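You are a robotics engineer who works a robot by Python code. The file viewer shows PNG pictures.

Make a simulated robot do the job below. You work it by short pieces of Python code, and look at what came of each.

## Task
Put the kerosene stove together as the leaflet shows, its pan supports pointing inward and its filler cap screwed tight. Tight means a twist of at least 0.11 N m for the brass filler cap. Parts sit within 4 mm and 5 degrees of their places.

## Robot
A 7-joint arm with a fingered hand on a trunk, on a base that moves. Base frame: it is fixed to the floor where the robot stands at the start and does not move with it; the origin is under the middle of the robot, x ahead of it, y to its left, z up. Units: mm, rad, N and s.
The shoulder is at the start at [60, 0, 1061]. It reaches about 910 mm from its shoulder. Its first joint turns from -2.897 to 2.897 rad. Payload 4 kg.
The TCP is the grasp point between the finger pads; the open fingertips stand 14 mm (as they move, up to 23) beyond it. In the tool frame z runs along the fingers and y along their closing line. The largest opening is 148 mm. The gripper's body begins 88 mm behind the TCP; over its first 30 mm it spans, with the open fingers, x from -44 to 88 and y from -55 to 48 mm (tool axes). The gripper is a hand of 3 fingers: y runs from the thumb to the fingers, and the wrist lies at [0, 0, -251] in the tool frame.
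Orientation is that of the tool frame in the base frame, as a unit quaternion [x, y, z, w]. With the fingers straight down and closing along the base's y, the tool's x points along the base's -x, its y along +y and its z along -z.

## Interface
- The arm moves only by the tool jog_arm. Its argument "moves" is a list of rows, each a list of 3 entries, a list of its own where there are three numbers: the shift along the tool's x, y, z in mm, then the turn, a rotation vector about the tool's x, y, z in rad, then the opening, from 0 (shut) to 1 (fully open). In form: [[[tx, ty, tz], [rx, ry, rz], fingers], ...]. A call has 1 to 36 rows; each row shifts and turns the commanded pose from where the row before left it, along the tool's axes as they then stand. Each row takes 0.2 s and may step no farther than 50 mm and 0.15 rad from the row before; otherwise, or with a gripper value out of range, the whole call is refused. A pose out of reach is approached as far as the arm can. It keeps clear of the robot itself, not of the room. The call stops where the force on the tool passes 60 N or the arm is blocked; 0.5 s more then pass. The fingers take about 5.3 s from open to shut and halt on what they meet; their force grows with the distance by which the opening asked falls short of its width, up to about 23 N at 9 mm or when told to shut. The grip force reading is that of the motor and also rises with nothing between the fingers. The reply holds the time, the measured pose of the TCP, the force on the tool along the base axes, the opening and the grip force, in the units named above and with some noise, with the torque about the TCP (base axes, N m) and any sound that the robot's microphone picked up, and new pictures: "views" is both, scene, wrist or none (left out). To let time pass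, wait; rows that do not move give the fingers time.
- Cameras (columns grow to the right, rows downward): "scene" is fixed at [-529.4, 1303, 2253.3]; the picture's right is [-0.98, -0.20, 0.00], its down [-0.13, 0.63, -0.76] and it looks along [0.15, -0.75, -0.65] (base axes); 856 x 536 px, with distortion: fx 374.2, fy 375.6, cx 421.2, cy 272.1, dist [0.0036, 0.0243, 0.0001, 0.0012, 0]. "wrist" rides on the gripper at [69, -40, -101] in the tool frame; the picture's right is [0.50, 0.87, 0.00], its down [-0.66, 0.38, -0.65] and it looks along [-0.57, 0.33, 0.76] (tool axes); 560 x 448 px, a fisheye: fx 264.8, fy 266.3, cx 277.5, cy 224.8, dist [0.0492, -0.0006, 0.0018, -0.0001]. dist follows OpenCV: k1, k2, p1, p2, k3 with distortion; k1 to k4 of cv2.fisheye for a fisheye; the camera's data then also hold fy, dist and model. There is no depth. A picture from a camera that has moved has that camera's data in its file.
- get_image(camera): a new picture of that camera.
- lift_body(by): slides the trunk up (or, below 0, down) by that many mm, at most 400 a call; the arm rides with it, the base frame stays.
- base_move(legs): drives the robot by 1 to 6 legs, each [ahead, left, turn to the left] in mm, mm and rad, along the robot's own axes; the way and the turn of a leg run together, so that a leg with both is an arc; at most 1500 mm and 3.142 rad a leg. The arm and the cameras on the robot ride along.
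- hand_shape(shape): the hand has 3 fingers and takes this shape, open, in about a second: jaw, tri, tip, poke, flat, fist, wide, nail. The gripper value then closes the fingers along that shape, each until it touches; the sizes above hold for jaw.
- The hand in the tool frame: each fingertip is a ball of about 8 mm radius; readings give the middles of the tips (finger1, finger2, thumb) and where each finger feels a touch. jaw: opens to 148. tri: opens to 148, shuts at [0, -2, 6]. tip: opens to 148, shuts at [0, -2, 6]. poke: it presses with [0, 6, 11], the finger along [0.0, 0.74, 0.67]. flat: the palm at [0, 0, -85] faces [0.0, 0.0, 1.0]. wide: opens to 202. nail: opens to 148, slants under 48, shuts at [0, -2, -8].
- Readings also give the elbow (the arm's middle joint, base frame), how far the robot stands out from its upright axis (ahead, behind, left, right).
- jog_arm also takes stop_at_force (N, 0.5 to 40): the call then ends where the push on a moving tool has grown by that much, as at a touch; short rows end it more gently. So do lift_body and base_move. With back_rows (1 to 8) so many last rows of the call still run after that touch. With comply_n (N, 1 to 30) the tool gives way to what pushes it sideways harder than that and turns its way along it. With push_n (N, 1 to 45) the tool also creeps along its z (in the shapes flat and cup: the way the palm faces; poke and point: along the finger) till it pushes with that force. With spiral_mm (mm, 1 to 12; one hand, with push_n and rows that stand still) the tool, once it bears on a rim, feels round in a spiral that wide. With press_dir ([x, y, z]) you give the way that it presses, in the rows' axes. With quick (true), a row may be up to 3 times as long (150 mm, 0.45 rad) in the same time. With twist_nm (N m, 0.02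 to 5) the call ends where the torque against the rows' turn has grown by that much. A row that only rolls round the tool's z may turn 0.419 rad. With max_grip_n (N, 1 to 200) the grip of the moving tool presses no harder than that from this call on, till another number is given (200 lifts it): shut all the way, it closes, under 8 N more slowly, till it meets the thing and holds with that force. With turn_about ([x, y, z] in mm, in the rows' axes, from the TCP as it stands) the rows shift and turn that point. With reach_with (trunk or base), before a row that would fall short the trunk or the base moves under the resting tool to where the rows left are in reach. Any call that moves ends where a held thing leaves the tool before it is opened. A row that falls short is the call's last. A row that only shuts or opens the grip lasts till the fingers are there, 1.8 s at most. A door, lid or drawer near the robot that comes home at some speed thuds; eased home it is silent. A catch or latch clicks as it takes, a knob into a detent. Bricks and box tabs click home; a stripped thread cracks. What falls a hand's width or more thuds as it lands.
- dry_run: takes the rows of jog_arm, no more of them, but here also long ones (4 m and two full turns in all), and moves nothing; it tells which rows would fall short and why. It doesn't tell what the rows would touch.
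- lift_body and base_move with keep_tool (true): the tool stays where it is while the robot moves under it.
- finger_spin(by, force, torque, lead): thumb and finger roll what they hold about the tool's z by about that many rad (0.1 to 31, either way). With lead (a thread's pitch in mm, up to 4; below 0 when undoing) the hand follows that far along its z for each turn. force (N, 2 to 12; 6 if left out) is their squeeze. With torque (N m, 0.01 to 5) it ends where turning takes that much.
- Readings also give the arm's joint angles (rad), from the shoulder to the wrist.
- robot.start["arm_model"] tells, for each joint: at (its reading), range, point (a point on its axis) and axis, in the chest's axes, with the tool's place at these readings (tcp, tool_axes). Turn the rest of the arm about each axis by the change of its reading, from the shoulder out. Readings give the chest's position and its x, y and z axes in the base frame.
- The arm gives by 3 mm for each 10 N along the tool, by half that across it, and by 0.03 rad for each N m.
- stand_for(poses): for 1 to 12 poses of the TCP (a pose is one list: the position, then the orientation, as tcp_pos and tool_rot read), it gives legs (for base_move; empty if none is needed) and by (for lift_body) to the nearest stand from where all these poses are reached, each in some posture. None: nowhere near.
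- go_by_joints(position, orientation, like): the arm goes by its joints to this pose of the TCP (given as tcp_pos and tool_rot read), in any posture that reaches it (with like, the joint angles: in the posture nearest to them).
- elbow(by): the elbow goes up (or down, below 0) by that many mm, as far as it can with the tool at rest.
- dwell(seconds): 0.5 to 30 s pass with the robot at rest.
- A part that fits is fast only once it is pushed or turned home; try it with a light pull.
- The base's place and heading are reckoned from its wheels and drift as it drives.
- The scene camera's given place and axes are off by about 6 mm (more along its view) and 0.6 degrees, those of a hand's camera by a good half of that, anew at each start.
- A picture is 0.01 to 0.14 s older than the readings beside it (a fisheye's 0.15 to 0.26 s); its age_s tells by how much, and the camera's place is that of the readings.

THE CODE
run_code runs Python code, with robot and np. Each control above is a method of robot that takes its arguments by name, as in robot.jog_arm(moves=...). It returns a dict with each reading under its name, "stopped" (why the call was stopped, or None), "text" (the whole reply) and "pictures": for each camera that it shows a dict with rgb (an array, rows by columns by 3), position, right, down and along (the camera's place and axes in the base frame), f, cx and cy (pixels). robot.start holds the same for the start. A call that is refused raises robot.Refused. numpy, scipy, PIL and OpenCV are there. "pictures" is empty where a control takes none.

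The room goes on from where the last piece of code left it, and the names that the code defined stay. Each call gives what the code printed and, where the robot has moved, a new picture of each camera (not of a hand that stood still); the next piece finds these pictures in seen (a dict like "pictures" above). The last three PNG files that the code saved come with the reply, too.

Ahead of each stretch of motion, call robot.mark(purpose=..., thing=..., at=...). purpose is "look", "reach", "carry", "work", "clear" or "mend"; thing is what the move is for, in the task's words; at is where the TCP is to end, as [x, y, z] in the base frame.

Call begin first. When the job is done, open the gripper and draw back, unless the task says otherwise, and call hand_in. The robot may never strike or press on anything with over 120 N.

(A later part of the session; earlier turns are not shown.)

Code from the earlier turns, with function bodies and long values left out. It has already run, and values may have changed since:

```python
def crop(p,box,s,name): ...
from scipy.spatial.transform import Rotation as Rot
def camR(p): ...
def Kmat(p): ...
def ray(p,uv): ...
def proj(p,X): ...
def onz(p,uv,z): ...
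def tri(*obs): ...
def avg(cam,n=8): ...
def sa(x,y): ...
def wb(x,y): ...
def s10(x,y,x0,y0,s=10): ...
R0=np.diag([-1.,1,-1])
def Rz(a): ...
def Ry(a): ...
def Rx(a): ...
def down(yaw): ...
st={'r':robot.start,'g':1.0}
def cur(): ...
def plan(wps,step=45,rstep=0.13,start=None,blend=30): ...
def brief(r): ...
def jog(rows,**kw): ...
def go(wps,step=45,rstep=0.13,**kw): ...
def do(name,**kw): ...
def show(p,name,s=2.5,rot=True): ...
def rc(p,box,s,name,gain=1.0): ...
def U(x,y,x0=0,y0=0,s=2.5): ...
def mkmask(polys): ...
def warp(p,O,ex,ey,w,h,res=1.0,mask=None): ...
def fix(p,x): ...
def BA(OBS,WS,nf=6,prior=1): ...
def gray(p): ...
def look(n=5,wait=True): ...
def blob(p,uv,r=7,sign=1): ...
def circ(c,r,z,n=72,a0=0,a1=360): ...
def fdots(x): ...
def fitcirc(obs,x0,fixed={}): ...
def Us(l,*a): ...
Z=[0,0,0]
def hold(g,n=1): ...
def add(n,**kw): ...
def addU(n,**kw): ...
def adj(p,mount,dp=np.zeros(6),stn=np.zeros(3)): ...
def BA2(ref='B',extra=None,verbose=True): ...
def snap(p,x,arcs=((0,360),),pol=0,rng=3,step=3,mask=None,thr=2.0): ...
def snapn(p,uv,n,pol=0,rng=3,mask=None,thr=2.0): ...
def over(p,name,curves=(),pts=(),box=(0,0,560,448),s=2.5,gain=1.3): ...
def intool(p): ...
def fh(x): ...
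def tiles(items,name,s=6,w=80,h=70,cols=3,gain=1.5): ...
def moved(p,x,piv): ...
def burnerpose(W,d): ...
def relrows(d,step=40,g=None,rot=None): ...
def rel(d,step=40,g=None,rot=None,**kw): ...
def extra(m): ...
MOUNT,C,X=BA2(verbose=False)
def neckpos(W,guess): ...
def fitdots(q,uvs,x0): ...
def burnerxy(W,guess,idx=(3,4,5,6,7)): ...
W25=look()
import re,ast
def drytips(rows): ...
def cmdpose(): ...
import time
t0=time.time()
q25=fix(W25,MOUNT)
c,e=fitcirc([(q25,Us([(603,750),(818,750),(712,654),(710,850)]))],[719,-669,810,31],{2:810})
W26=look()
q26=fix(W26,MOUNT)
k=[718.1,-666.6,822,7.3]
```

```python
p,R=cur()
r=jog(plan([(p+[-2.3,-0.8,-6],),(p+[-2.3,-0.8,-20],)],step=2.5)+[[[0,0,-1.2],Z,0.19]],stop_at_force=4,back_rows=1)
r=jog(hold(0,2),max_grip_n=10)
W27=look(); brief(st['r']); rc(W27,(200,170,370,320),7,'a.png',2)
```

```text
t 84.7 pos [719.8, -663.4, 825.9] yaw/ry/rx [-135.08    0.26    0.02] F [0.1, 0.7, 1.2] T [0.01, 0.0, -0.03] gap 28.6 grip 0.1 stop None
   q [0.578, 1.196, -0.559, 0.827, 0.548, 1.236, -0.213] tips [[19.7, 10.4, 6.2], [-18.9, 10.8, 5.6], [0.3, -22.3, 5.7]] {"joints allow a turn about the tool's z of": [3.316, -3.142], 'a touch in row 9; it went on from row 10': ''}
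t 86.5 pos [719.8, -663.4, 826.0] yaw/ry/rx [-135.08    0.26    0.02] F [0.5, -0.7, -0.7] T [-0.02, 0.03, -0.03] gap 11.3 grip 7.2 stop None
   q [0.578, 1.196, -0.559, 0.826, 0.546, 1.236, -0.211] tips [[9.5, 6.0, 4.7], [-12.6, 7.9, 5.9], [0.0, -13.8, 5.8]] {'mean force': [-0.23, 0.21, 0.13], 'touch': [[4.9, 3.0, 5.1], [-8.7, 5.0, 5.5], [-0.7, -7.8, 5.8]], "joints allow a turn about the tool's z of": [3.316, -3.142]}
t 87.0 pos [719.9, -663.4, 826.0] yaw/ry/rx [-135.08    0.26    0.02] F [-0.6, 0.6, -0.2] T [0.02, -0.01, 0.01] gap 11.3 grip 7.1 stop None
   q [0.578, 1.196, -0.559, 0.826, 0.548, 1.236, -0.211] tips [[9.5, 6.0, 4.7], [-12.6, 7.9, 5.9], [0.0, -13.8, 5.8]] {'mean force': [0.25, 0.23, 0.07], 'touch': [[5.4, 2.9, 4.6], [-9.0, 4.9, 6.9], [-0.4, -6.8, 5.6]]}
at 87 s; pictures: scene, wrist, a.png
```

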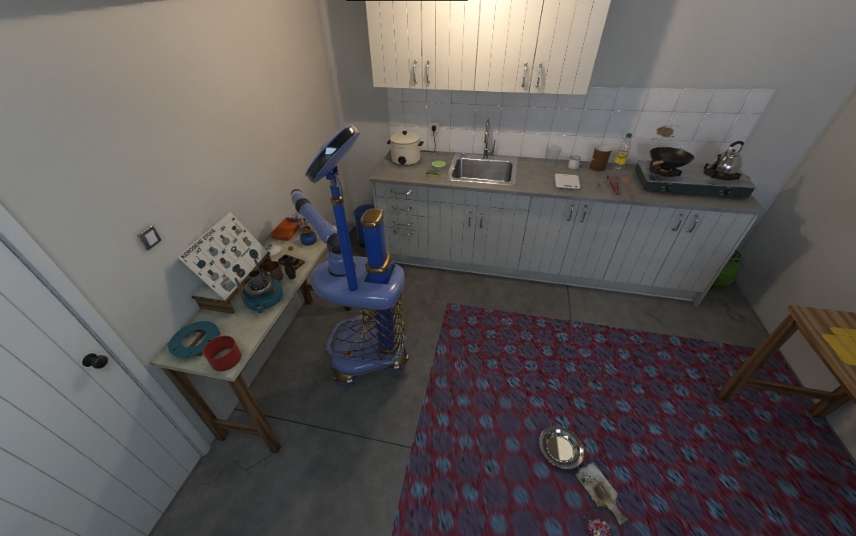

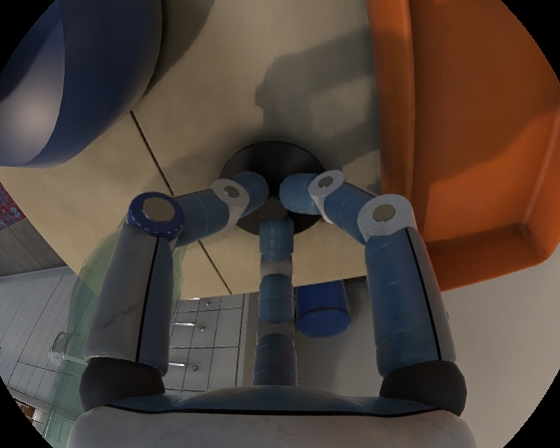

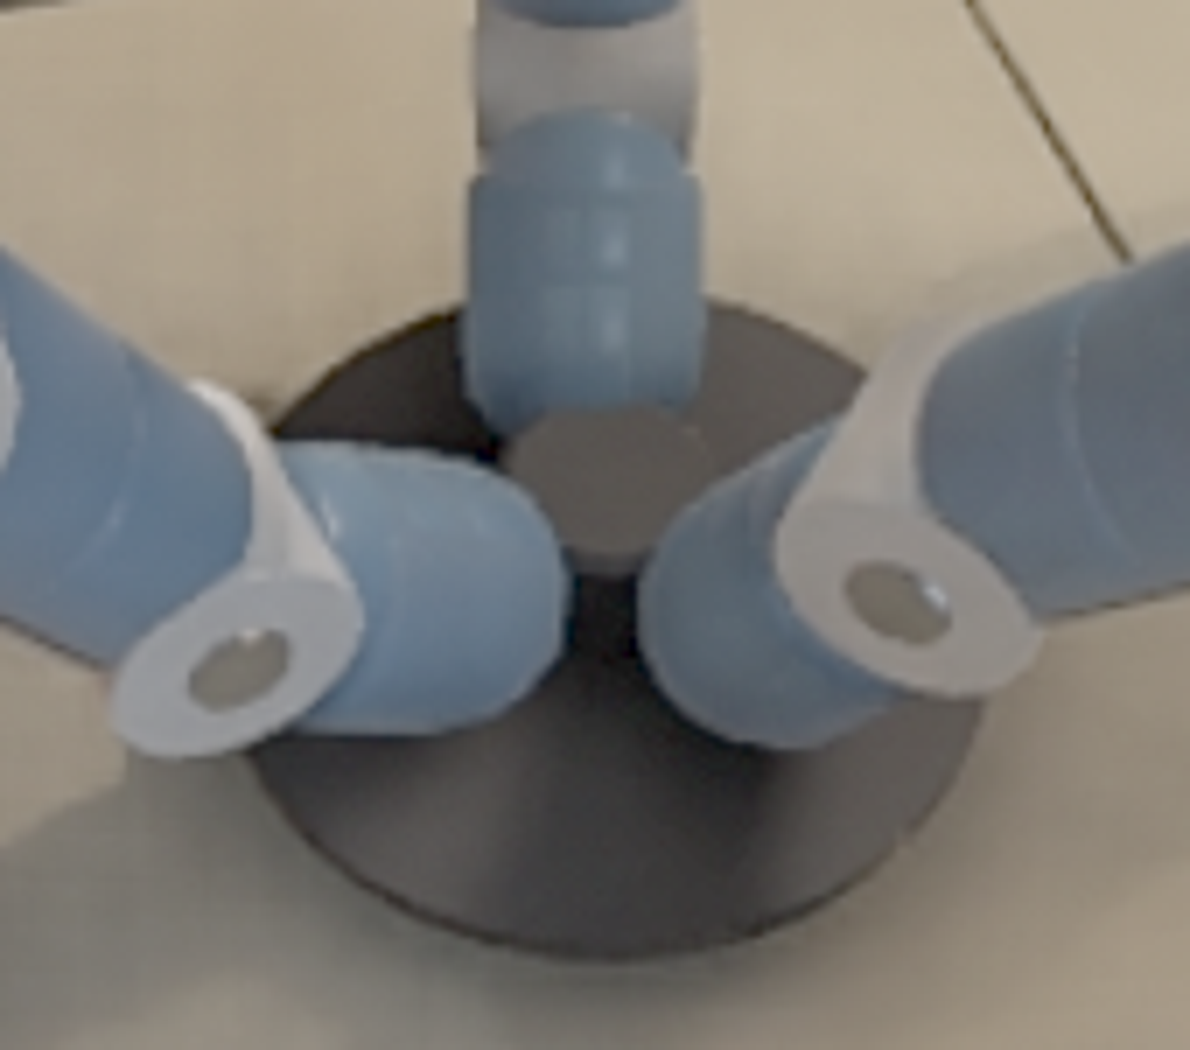

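```python
robot.mark(purpose='carry',thing='lid of the inner sleeve',at=[664,10,999])
rel((0,0,25),8)
assert st['r']['finger_gap']>8
go([((718,-655,930),),((705,-560,1010),down(-120)),((650,-200,1062),down(-65)),((650,-40,1060),down(-40)),((663,10,1045),down(-35)),((663,10,1022),)],step=42)
W28=look(); brief(st['r']); show(W28,'a.png')
```

```text
t 88.2 pos [719.7, -665.0, 850.5] yaw/ry/rx [-135.08    0.26    0.02] F [0.3, 0.5, -1.1] T [0.0, -0.04, 0.0] gap 10.4 grip 7.1 stop None
   q [0.579, 1.164, -0.562, 0.81, 0.534, 1.279, -0.204] tips [[10.4, 5.9, 6.7], [-11.8, 8.5, 5.3], [0.0, -13.8, 5.8]] {'touch': [[5.0, 3.1, 7.0], [-8.1, 5.3, 6.7], [-0.3, -7.3, 5.5]], "joints allow a turn about the tool's z of": [3.316, -2.967]}
t 92.6 pos [663.8, 11.2, 1024.5] yaw/ry/rx [-35.38   0.    -0.  ] F [-0.2, -0.4, -0.7] T [0.03, -0.05, -0.02] gap 10.3 grip 9.6 stop None
   q [-0.604, 0.325, -0.103, 1.646, 0.038, 1.173, -0.459] tips [[10.0, 5.6, 4.7], [-11.8, 8.5, 5.3], [0.0, -11.5, 5.2]] {'touch': [[4.4, 4.1, 6.5], [-8.1, 5.5, 5.8], [-0.2, -7.1, 6.0]], "joints allow a turn about the tool's z of": [4.363, -2.618]}
t 93.1 pos [664.0, 11.1, 1024.6] yaw/ry/rx [-35.28  -0.07   0.22] F [-0.7, 0.1, -0.8] T [-0.02, -0.04, -0.02] gap 10.5 grip 9.5 stop None
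   q [-0.604, 0.323, -0.103, 1.649, 0.038, 1.169, -0.461] tips [[10.0, 5.6, 4.7], [-11.8, 8.5, 5.3], [0.0, -11.5, 5.2]] {'mean force': [0.0, -0.34, -0.25], 'touch': [[5.1, 4.1, 6.0], [-8.4, 5.9, 5.8], [-0.3, -7.7, 6.2]]}
at 93 s; pictures: scene, wrist, a.png
```

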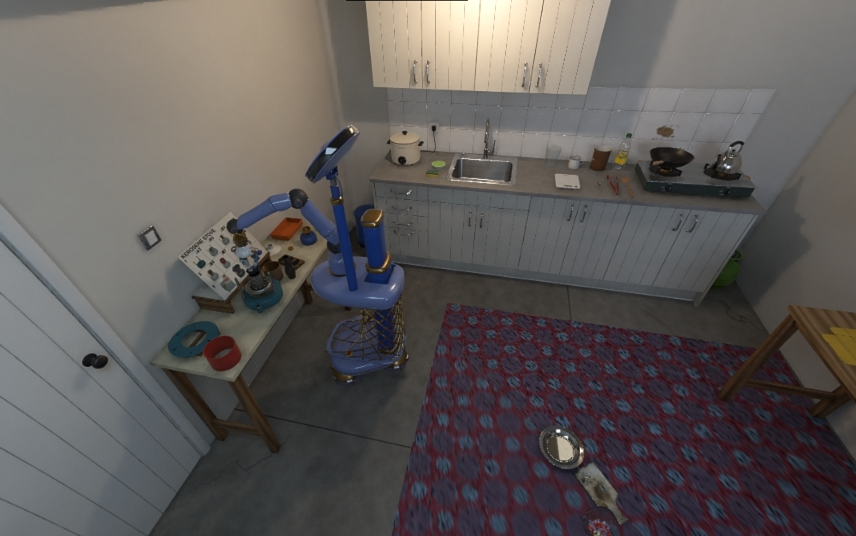

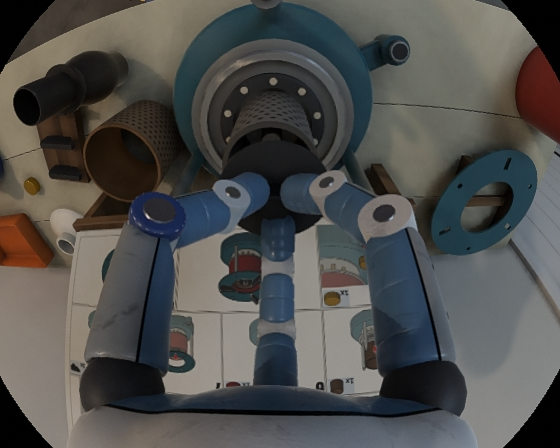

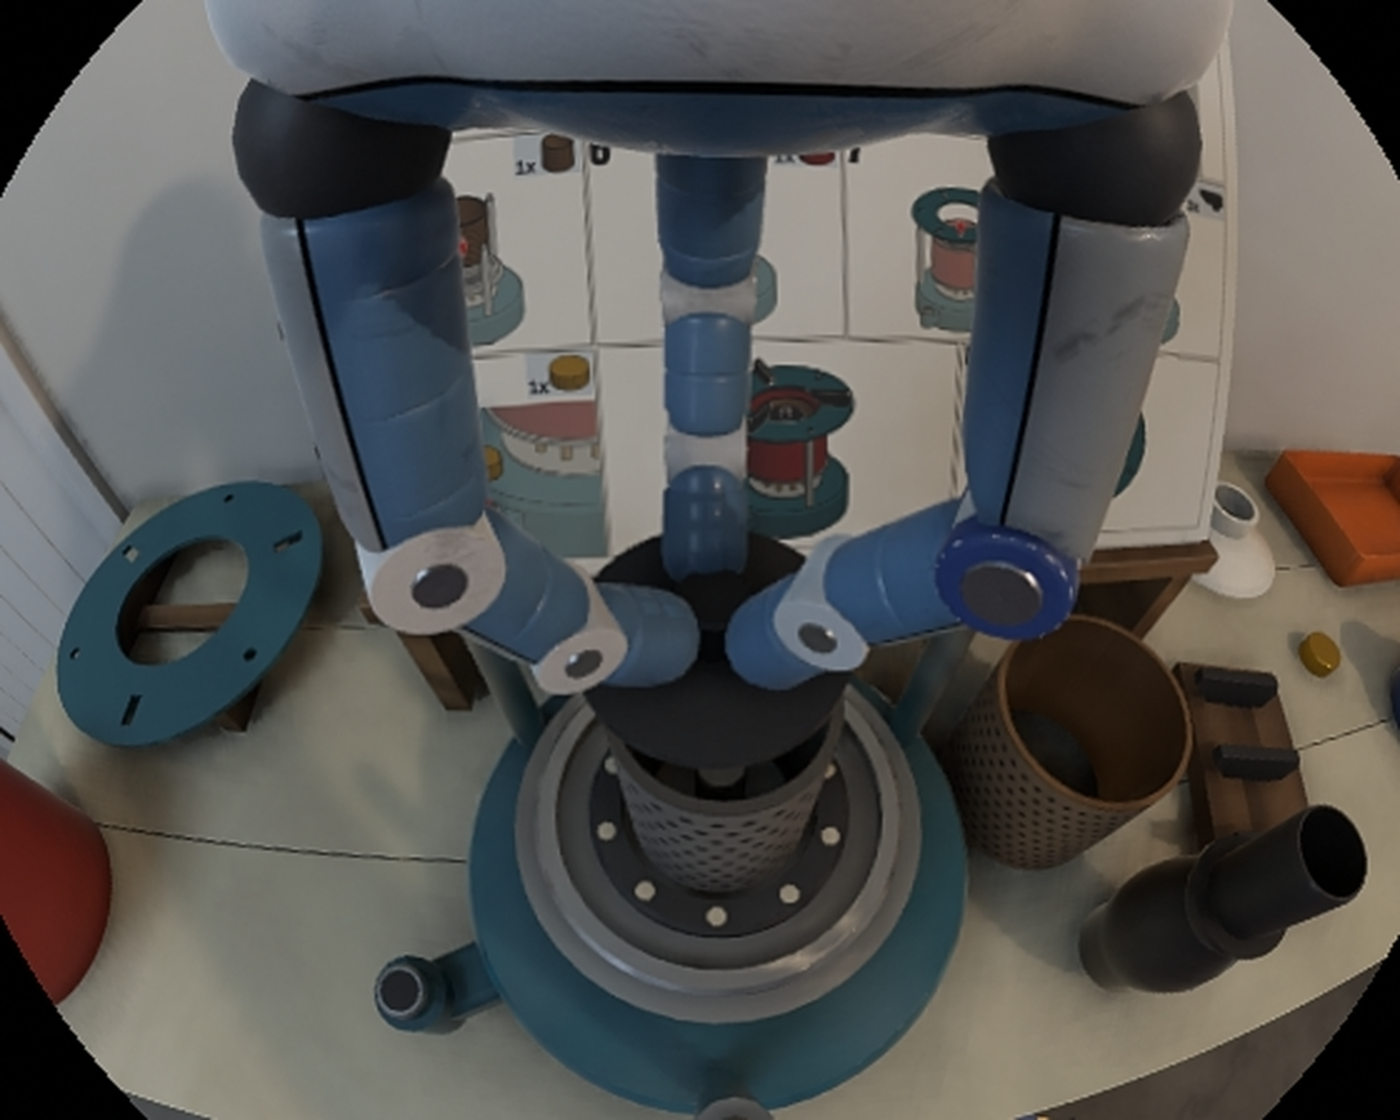

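```python
q=fix(W28,MOUNT); t,R=cur()
b,sd=burnerxy(W28,np.array([664.5,10,906.]))
ld=[t[0]+1.5,t[1],t[2]-16.5,30]
for _ in range(2): pts=snap(q,ld,arcs=[(-50,-25),(20,45),(125,145),(205,225)],pol=1,rng=3); ld,e=fitcirc([(q,pts)],ld,{3:30})
ct=[b[0],b[1],980.5,26.55]; p2=snap(q,ct,arcs=[(130,220)],pol=1,rng=3); ct,e2=fitcirc([(q,p2)],ct,{2:980.5,3:26.55})
print(b,ld,e,ct,e2,t+R@[-1.9,1.2,16])
d=ct[:2]-ld[:2]; loff=ld[:3]-t
rel((d[0],d[1],-15),4,stop_at_force=5)
W29=look(); b2,sd=burnerxy(W29,b); print(b2+np.r_[ct[:2]-b[:2],0],cur()[0]+loff); rc(W29,(200,190,370,380),6,'a.png',2)
```

```text
[664.007   9.246 906.   ] [ 664.81   12.49 1008.45   30.  ] 0.77 [664.13   9.31 980.5   26.55] 0.15 [ 666.264   11.043 1008.602]
t 94.4 pos [662.7, 7.4, 1010.3] yaw/ry/rx [-34.91  -0.07   0.22] F [0.4, 0.5, -1.2] T [0.02, -0.03, 0.0] gap 10.7 grip 10.2 stop None
   q [-0.595, 0.328, -0.101, 1.688, 0.04, 1.126, -0.476] tips [[10.4, 6.7, 5.9], [-11.8, 8.5, 5.3], [0.0, -11.5, 5.2]] {'touch': [[5.2, 4.0, 6.0], [-7.8, 5.8, 6.0], [-0.5, -7.4, 5.3]], "joints allow a turn about the tool's z of": [4.363, -3.491]}
[665.521   9.746 906.   ] [665.31   8.59 993.25]
at 95 s; pictures: scene, wrist, a.png
```

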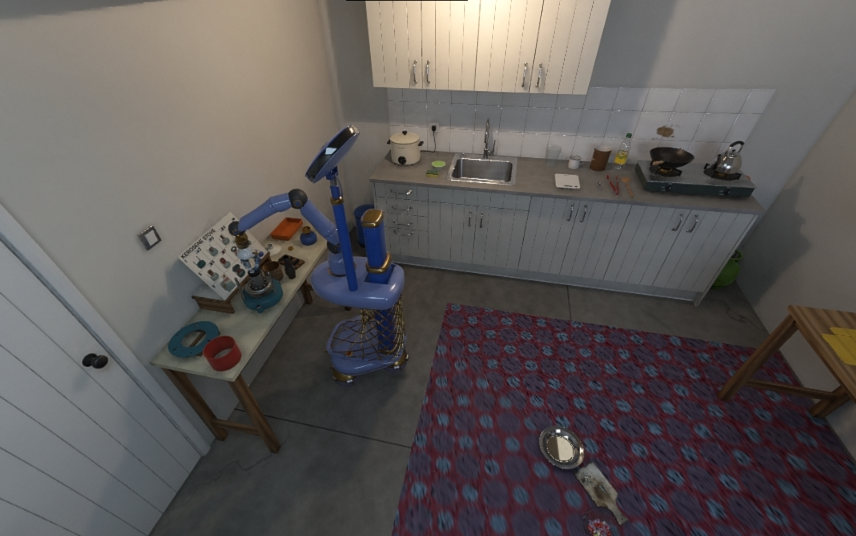

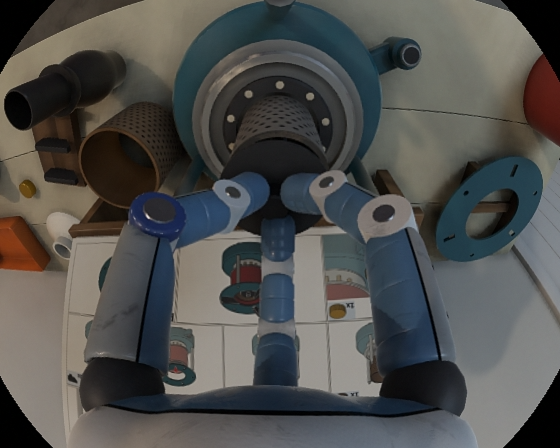

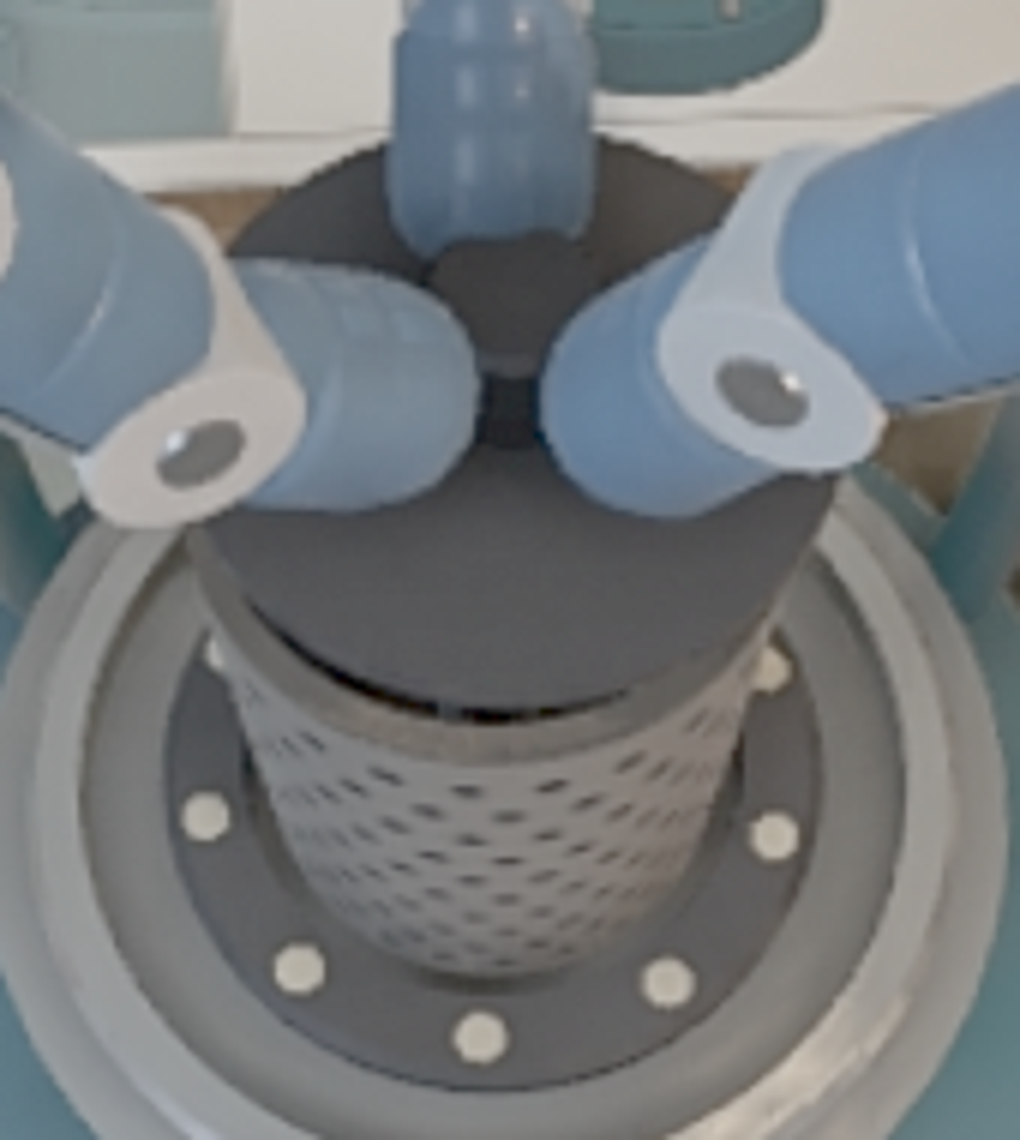

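```python
p,R=cur()
r=jog(plan([(p+[-0.3,1.6,-1.5],),(p+[-0.3,1.6,-15],)],step=2.2),stop_at_force=4); W30=look(); brief(st['r'])
b2,sd=burnerxy(W30,b); print(b2,cur()[0]+loff); over(fix(W30,MOUNT),'a.png',[circ(b2,30,983)],box=(200,190,370,380),s=6,gain=2)
```

```text
t 97.2 pos [661.9, 7.5, 997.5] yaw/ry/rx [-34.91  -0.07   0.22] F [-0.5, -0.2, 0.9] T [0.01, 0.01, 0.0] gap 10.5 grip 10.3 stop stopped in row 8: the force on the tool changed by as much as was asked; the commanded pose now lies on the row's line, as far along as the tool got
   q [-0.595, 0.34, -0.098, 1.714, 0.04, 1.089, -0.475] tips [[10.1, 7.0, 5.8], [-12.4, 8.7, 4.8], [0.0, -11.5, 5.2]] {'touch': [[4.9, 3.7, 5.5], [-7.9, 6.3, 5.4], [-0.2, -6.5, 5.9]], "joints allow a turn about the tool's z of": [4.363, -3.491], 'stopped in row 8': "the force on the tool changed by as much as was asked; the commanded pose now lies on the row's line, as far along as the tool got"}
t 97.7 pos [661.9, 7.5, 997.5] yaw/ry/rx [-34.91  -0.07   0.22] F [-0.8, -0.6, 2.1] T [0.03, 0.02, -0.02] gap 10.5 grip 9.5 stop None
   q [-0.595, 0.34, -0.098, 1.714, 0.04, 1.089, -0.475] tips [[10.1, 7.0, 5.8], [-12.4, 8.7, 4.8], [0.0, -11.5, 5.2]] {'mean force': [0.03, 0.18, 1.12], 'touch': [[4.9, 3.9, 6.9], [-7.6, 6.3, 4.5], [0.1, -6.5, 6.3]]}
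[666.264   9.825 906.   ] [662.71   8.89 981.35]
at 98 s; pictures: scene, wrist, a.png
```

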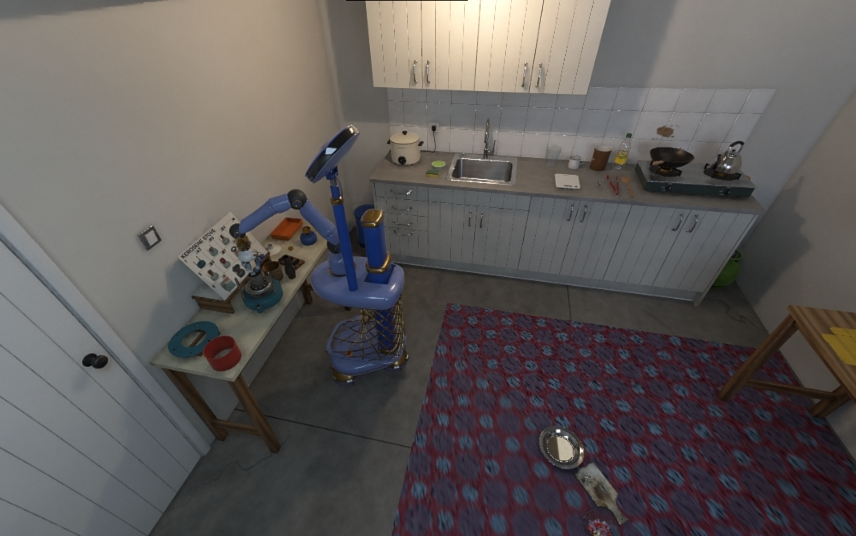

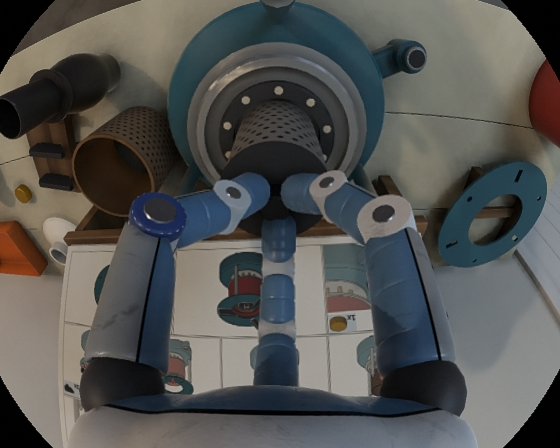

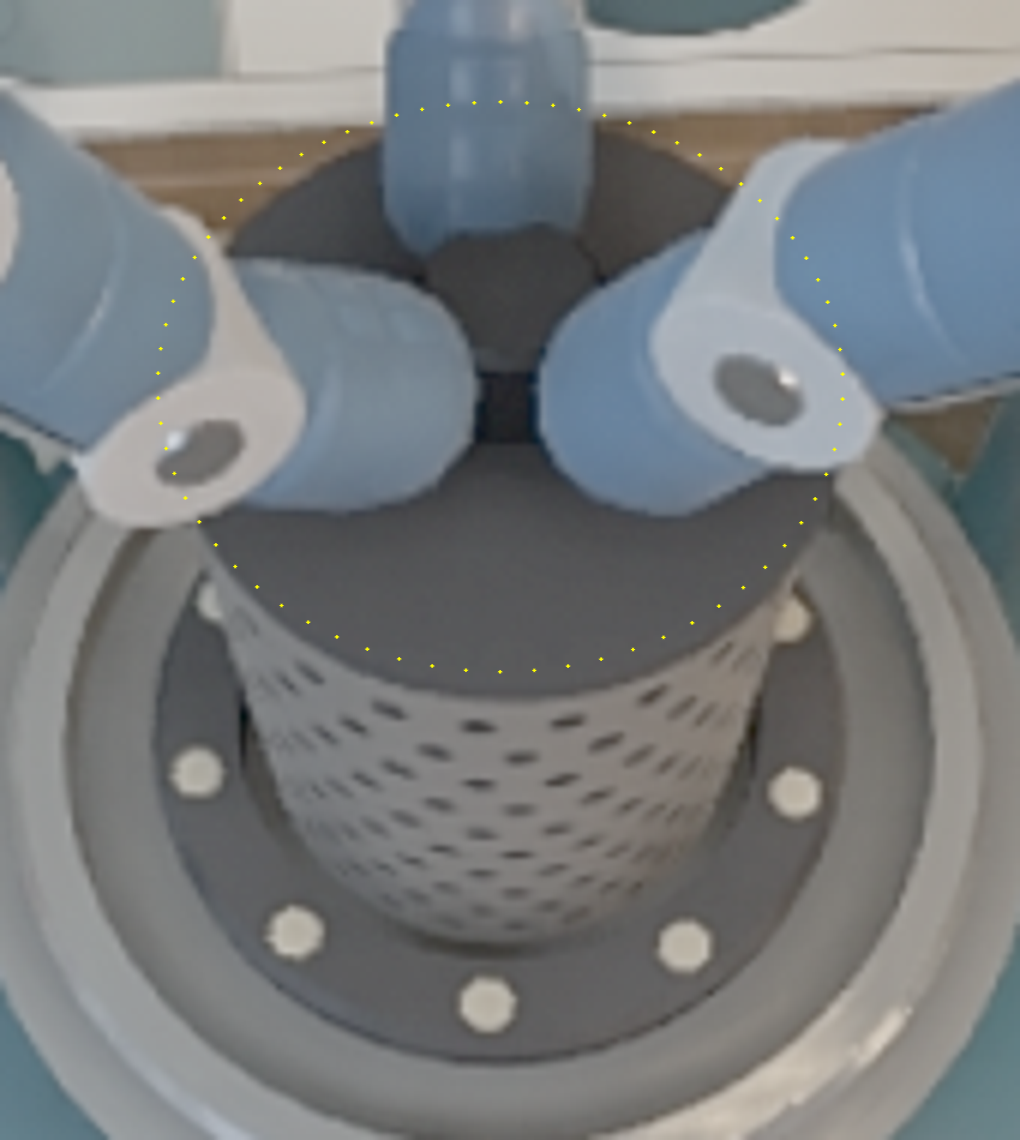

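```python
robot.mark(purpose='clear',thing='lid of the inner sleeve',at=[660,-10,1050])
p,R=cur(); st['g']=0.22
jog(hold(0.22,1)+plan([(p+[0,0,25],),((660,-10,1050),down(-25),0.4)],step=25))
W31=look(); q=fix(W31,MOUNT)
b,sd=burnerxy(W31,np.array([665,9.5,906.])); ld=[b[0],b[1],982,30]
for _ in range(2): pts=snap(q,ld,pol=1,rng=3); ld,e=fitcirc([(q,pts)],ld,{3:30})
print(b,sd,ld,e); over(q,'a.png',[circ(b,30,982)],box=(130,200,370,400),s=5,gain=2)
robot.mark(purpose='reach',thing='outer perforated sleeve',at=[690,-162,880])
go([((675,-110,1052),down(5),0.6),((686,-165,1030),down(17),0.78),((688,-163,945),)],step=35)
W32=look(); show(W32,'b.png')
```

```text
t 99.8 pos [659.8, -8.2, 1049.1] yaw/ry/rx [-25.18   0.11   0.02] F [0.3, 0.2, 1.2] T [-0.08, 0.02, 0.01] gap 59.8 grip 0.0 stop None
   q [-0.552, 0.265, -0.079, 1.653, 0.023, 1.225, -0.661] tips [[33.8, 17.9, 6.3], [-32.3, 19.1, 5.8], [0.2, -36.5, 5.9]] {"joints allow a turn about the tool's z of": [3.84, -2.443]}
[665.025  11.479 906.   ] [0.056 0.13  0.   ] [663.12  10.23 983.86  30.  ] 0.59
t 102.5 pos [689.4, -165.5, 946.1] yaw/ry/rx [16.91 -0.05 -0.34] F [0.0, 0.1, 0.1] T [0.01, -0.02, 0.01] gap 113.0 grip 0.2 stop None
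   q [-0.202, 0.328, -0.094, 1.906, 0.031, 0.911, -1.768] tips [[56.2, 32.8, 6.3], [-57.4, 32.9, 6.1], [-0.1, -65.7, 5.7]] {"joints allow a turn about the tool's z of": [5.585, -1.396]}
at 103 s; pictures: scene, wrist, a.png, b.png
```

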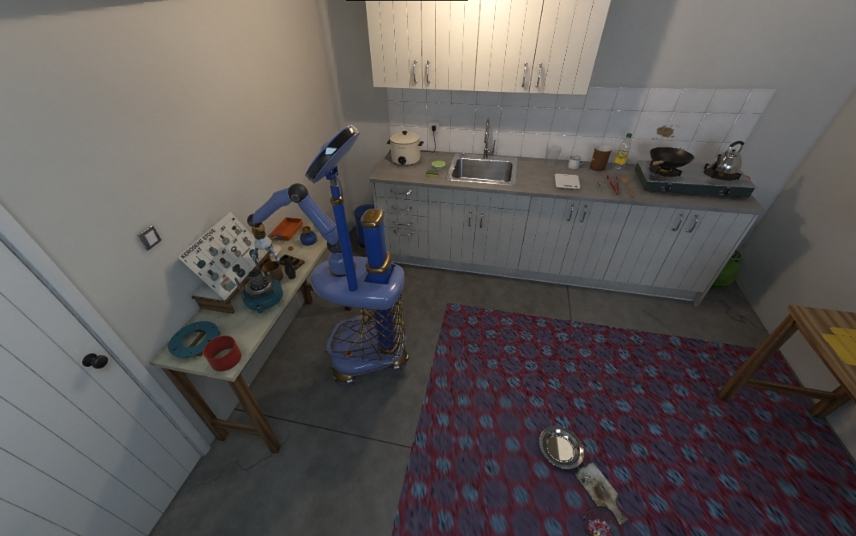

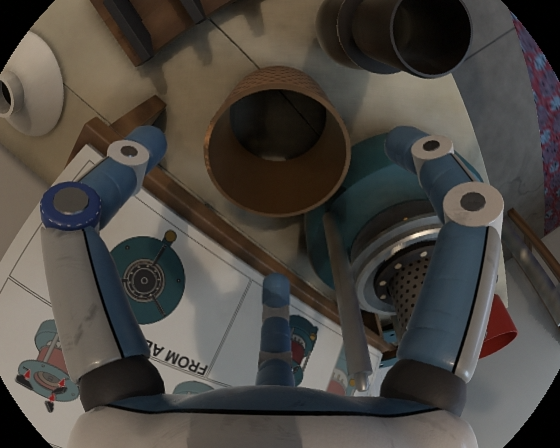

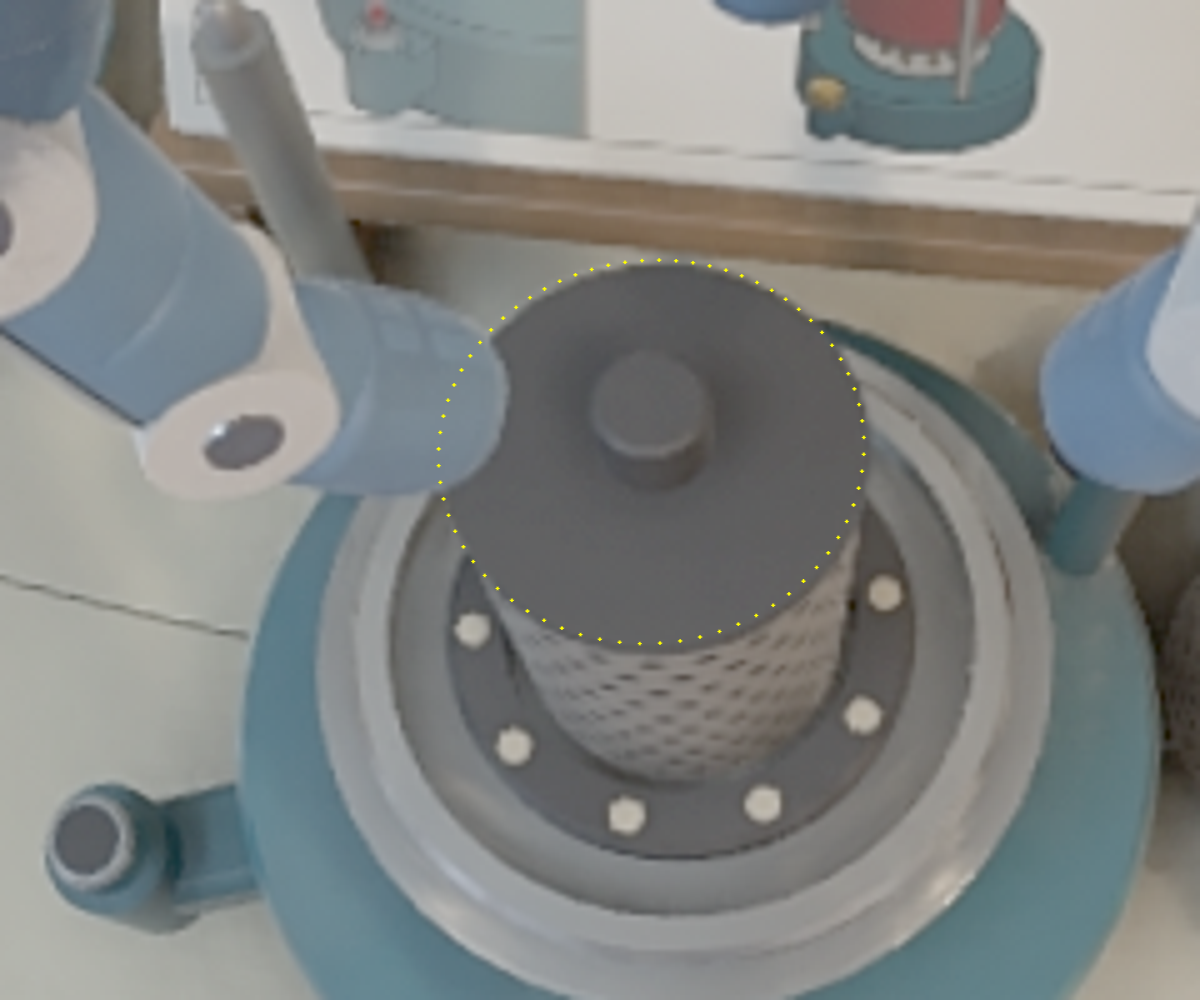

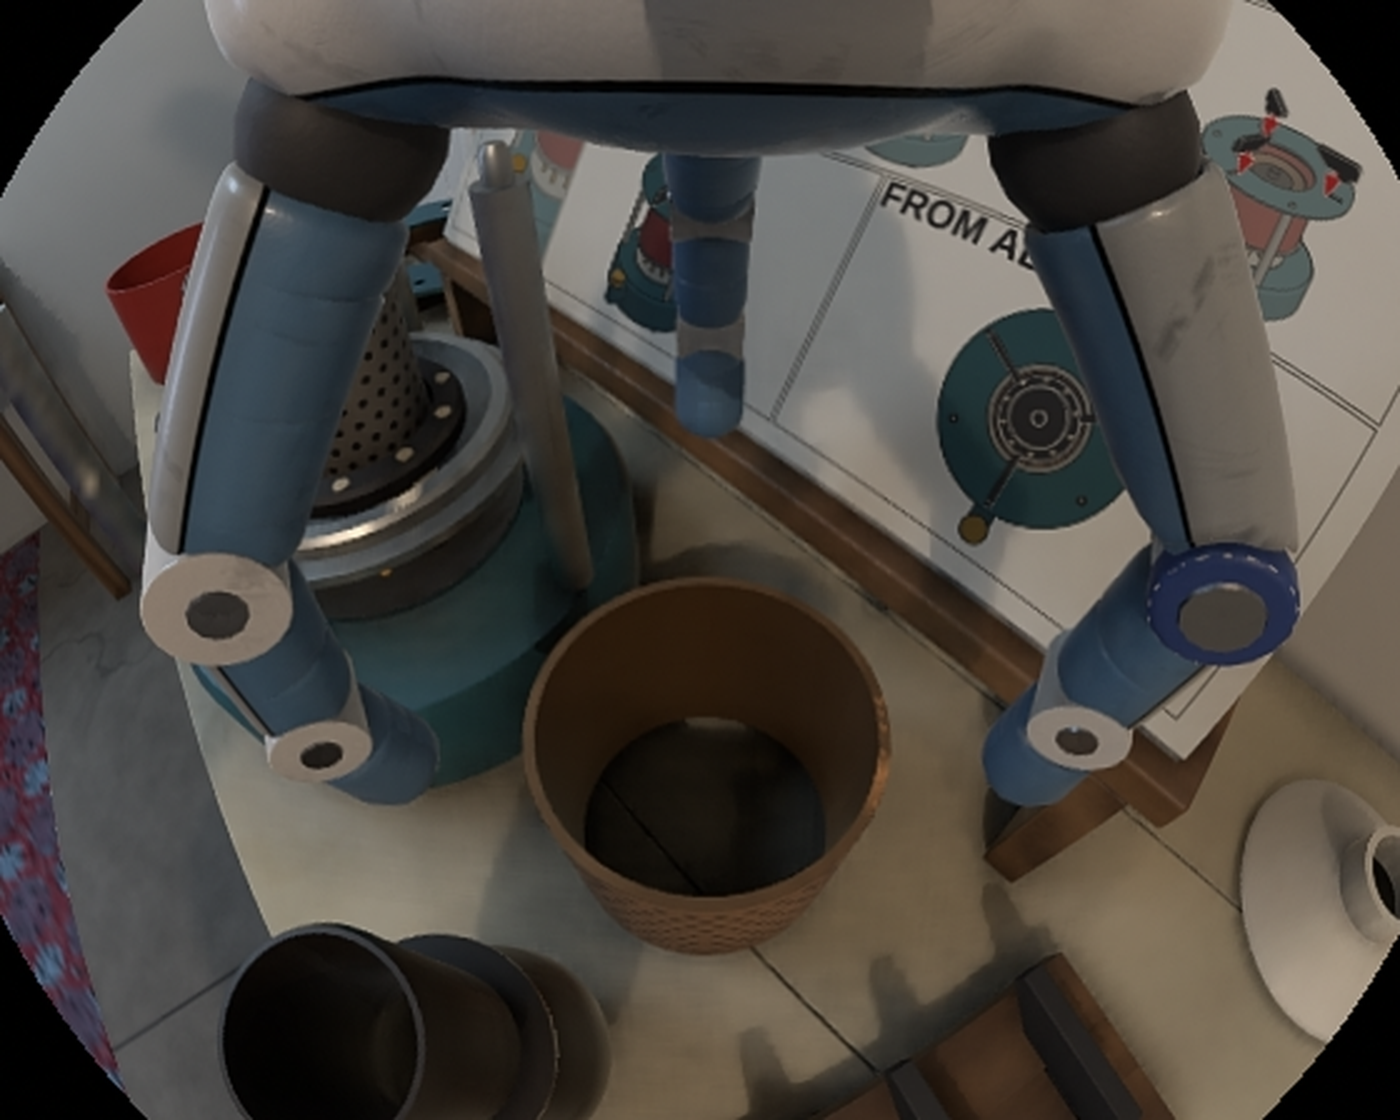

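```python
q=fix(W32,MOUNT); co=[690,-163,889,49]
co,e=fitcirc([(q,Us([(523,740),(892,740),(708,578),(708,906)])),(fix(W28,MOUNT),Us([(1195,735),(1110,808),(1075,615),(997,690)]))],co); print(co,e)
cb,e=fitcirc([(q,snap(q,[co[0],co[1],801,co[3]],arcs=[(180,280)],pol=1,rng=4))],[co[0],co[1],801,co[3]],{2:801,3:co[3]}); print(cb,e)
p,R=cur()
r=jog(plan([((co[0],co[1],925),),((co[0],co[1],881),)],step=12),stop_at_force=8)
if not r['stopped']:
    jog(hold(0,2),max_grip_n=14)
W33=look(); brief(st['r']); show(W33,'a.png')
```

```text
[ 687.64 -160.85  888.84   48.71] 1.02
[ 687.16 -161.14  801.     48.71] 0.53
t 106.1 pos [685.9, -160.9, 880.5] yaw/ry/rx [16.91 -0.05 -0.34] F [-0.3, 0.3, -0.9] T [-0.02, 0.01, 0.01] gap 113.0 grip 0.1 stop None
   q [-0.223, 0.442, -0.105, 1.976, 0.058, 0.726, -1.778] tips [[56.2, 32.8, 6.3], [-57.4, 32.9, 6.1], [-0.1, -65.7, 5.7]] {"joints allow a turn about the tool's z of": [5.585, -2.094]}
t 108.0 pos [685.8, -161.0, 880.5] yaw/ry/rx [16.91 -0.16 -0.32] F [-0.2, 0.0, 0.0] T [-0.02, -0.03, -0.01] gap 90.0 grip 13.3 stop None
   q [-0.223, 0.442, -0.105, 1.977, 0.058, 0.726, -1.777] tips [[42.1, 24.6, 6.0], [-46.8, 26.9, 6.2], [-0.3, -56.5, 5.2]] {'mean force': [0.03, -0.11, 0.1], 'touch': [[37.9, 22.4, 6.1], [-43.1, 24.1, 5.5], [-0.6, -51.5, 5.6]], "joints allow a turn about the tool's z of": [5.585, -2.094]}
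t 108.5 pos [685.8, -160.9, 880.5] yaw/ry/rx [16.91 -0.16 -0.32] F [-0.1, 0.1, 0.0] T [0.02, -0.05, 0.0] gap 90.0 grip 13.9 stop None
   q [-0.223, 0.442, -0.105, 1.977, 0.058, 0.726, -1.777] tips [[42.1, 24.6, 6.0], [-46.8, 26.9, 6.2], [-0.3, -56.5, 5.2]] {'mean force': [-0.33, -0.06, -0.27], 'touch': [[37.9, 21.6, 5.4], [-42.7, 23.6, 5.6], [-0.6, -51.2, 5.5]]}
at 109 s; pictures: scene, wrist, a.png
```

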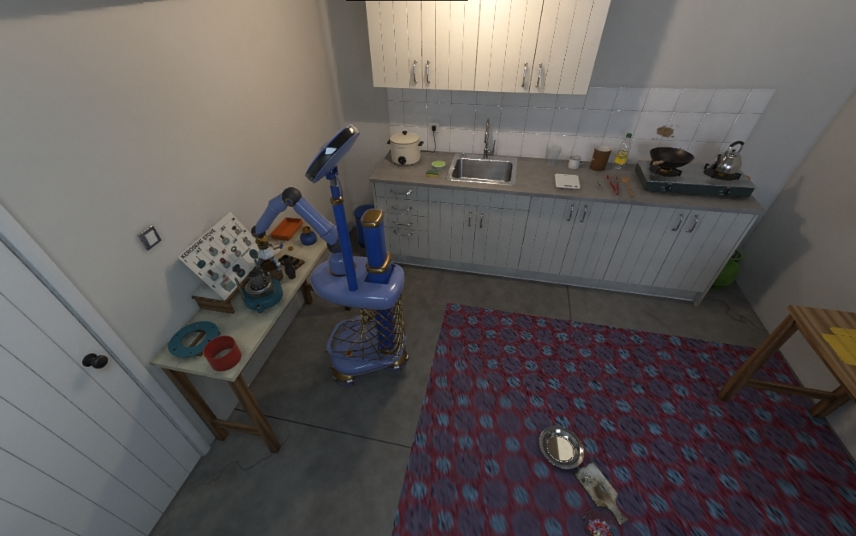

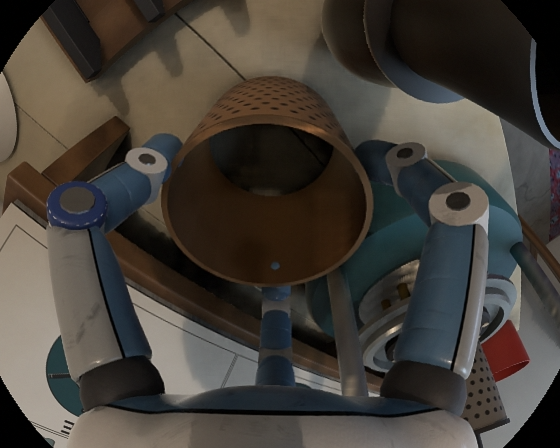

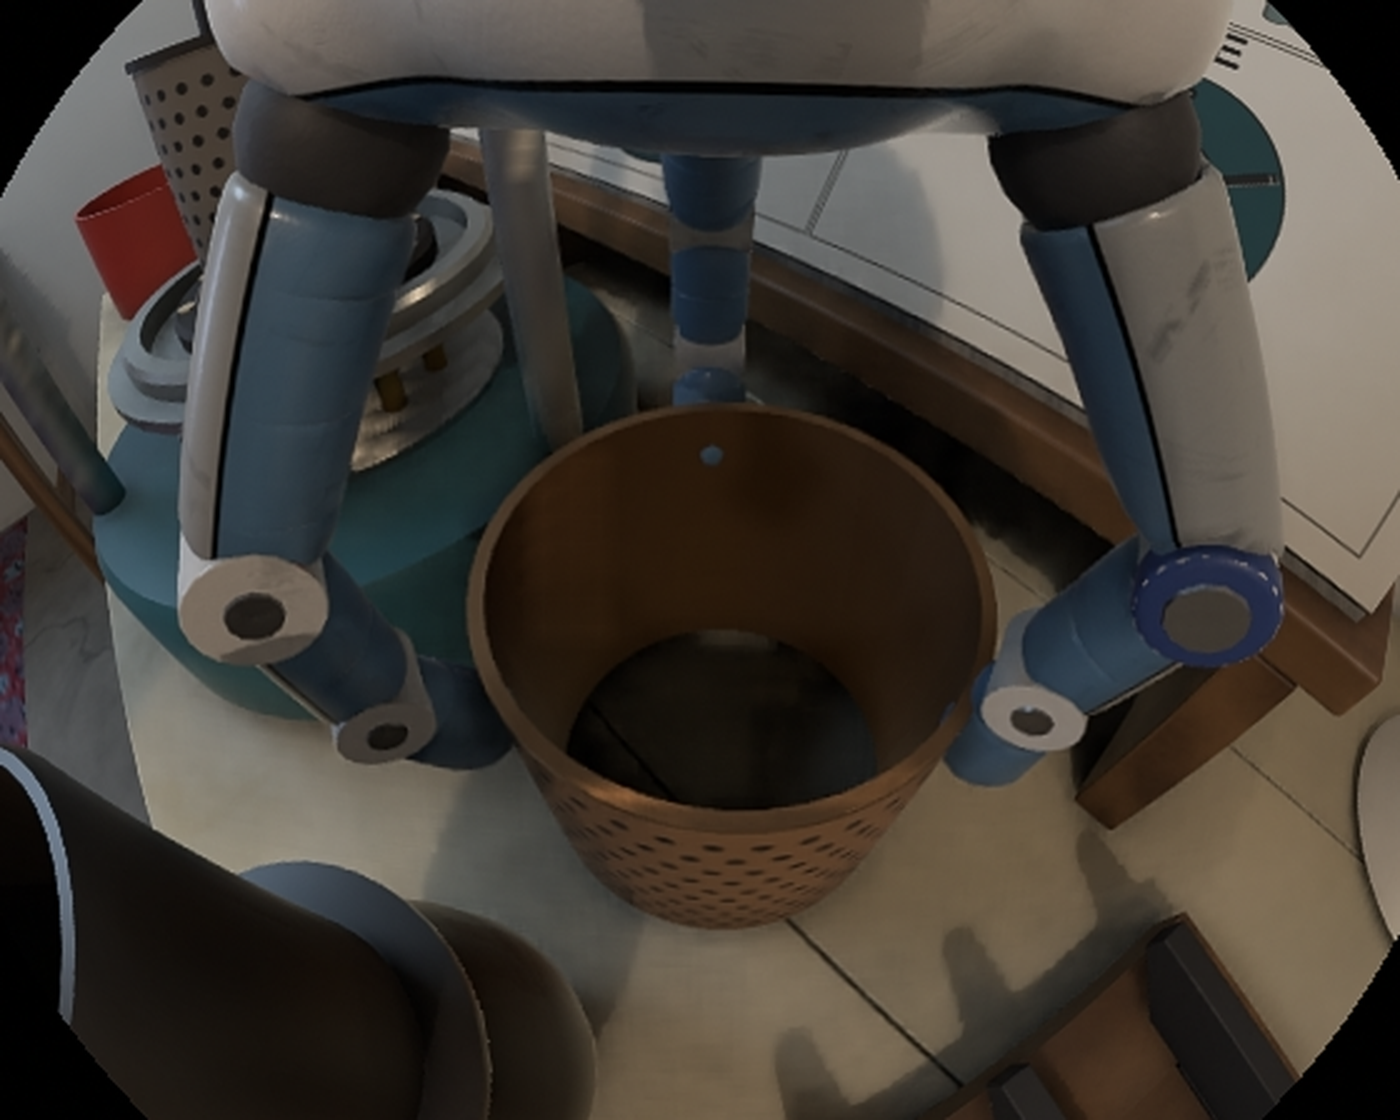

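```python
q=fix(W33,MOUNT); t,R=W33['tcp']; cb=np.r_[(t+R@[-3.1,-3.3,79.5])[:2],801,48.7]
for _ in range(2): cb,e=fitcirc([(q,snap(q,cb,arcs=[(185,270)],pol=1,rng=4))],cb,{2:801,3:48.9})
off=R.T@(cb[:3]-t); print(cb,e,off)
robot.mark(purpose='carry',thing='outer perforated sleeve',at=[664,14,978])
go([((684,-163,940),),((682,-163,1050),down(10)),((674,-115,1108),down(-10)),((665,5,1110),down(-33)),((664.5,14,1088),down(-35))],step=38)
W34=look(); show(W34,'a.png')
```

```text
[ 687.16 -161.6   801.     48.9 ] 0.27 [-1.01  -0.57  79.506]
t 111.2 pos [667.2, 13.0, 1087.5] yaw/ry/rx [-35.17   0.18  -0.18] F [0.2, -0.3, -1.0] T [0.02, 0.02, -0.02] gap 90.0 grip 13.7 stop None
   q [-0.546, 0.3, -0.031, 1.48, 0.009, 1.365, -0.438] tips [[42.1, 24.6, 6.0], [-46.8, 26.9, 6.2], [-0.3, -56.5, 5.2]] {'touch': [[38.4, 23.0, 5.3], [-43.4, 23.8, 6.6], [-0.6, -51.3, 5.9]], "joints allow a turn about the tool's z of": [3.665, -2.618]}
at 112 s; pictures: scene, wrist, a.png
```

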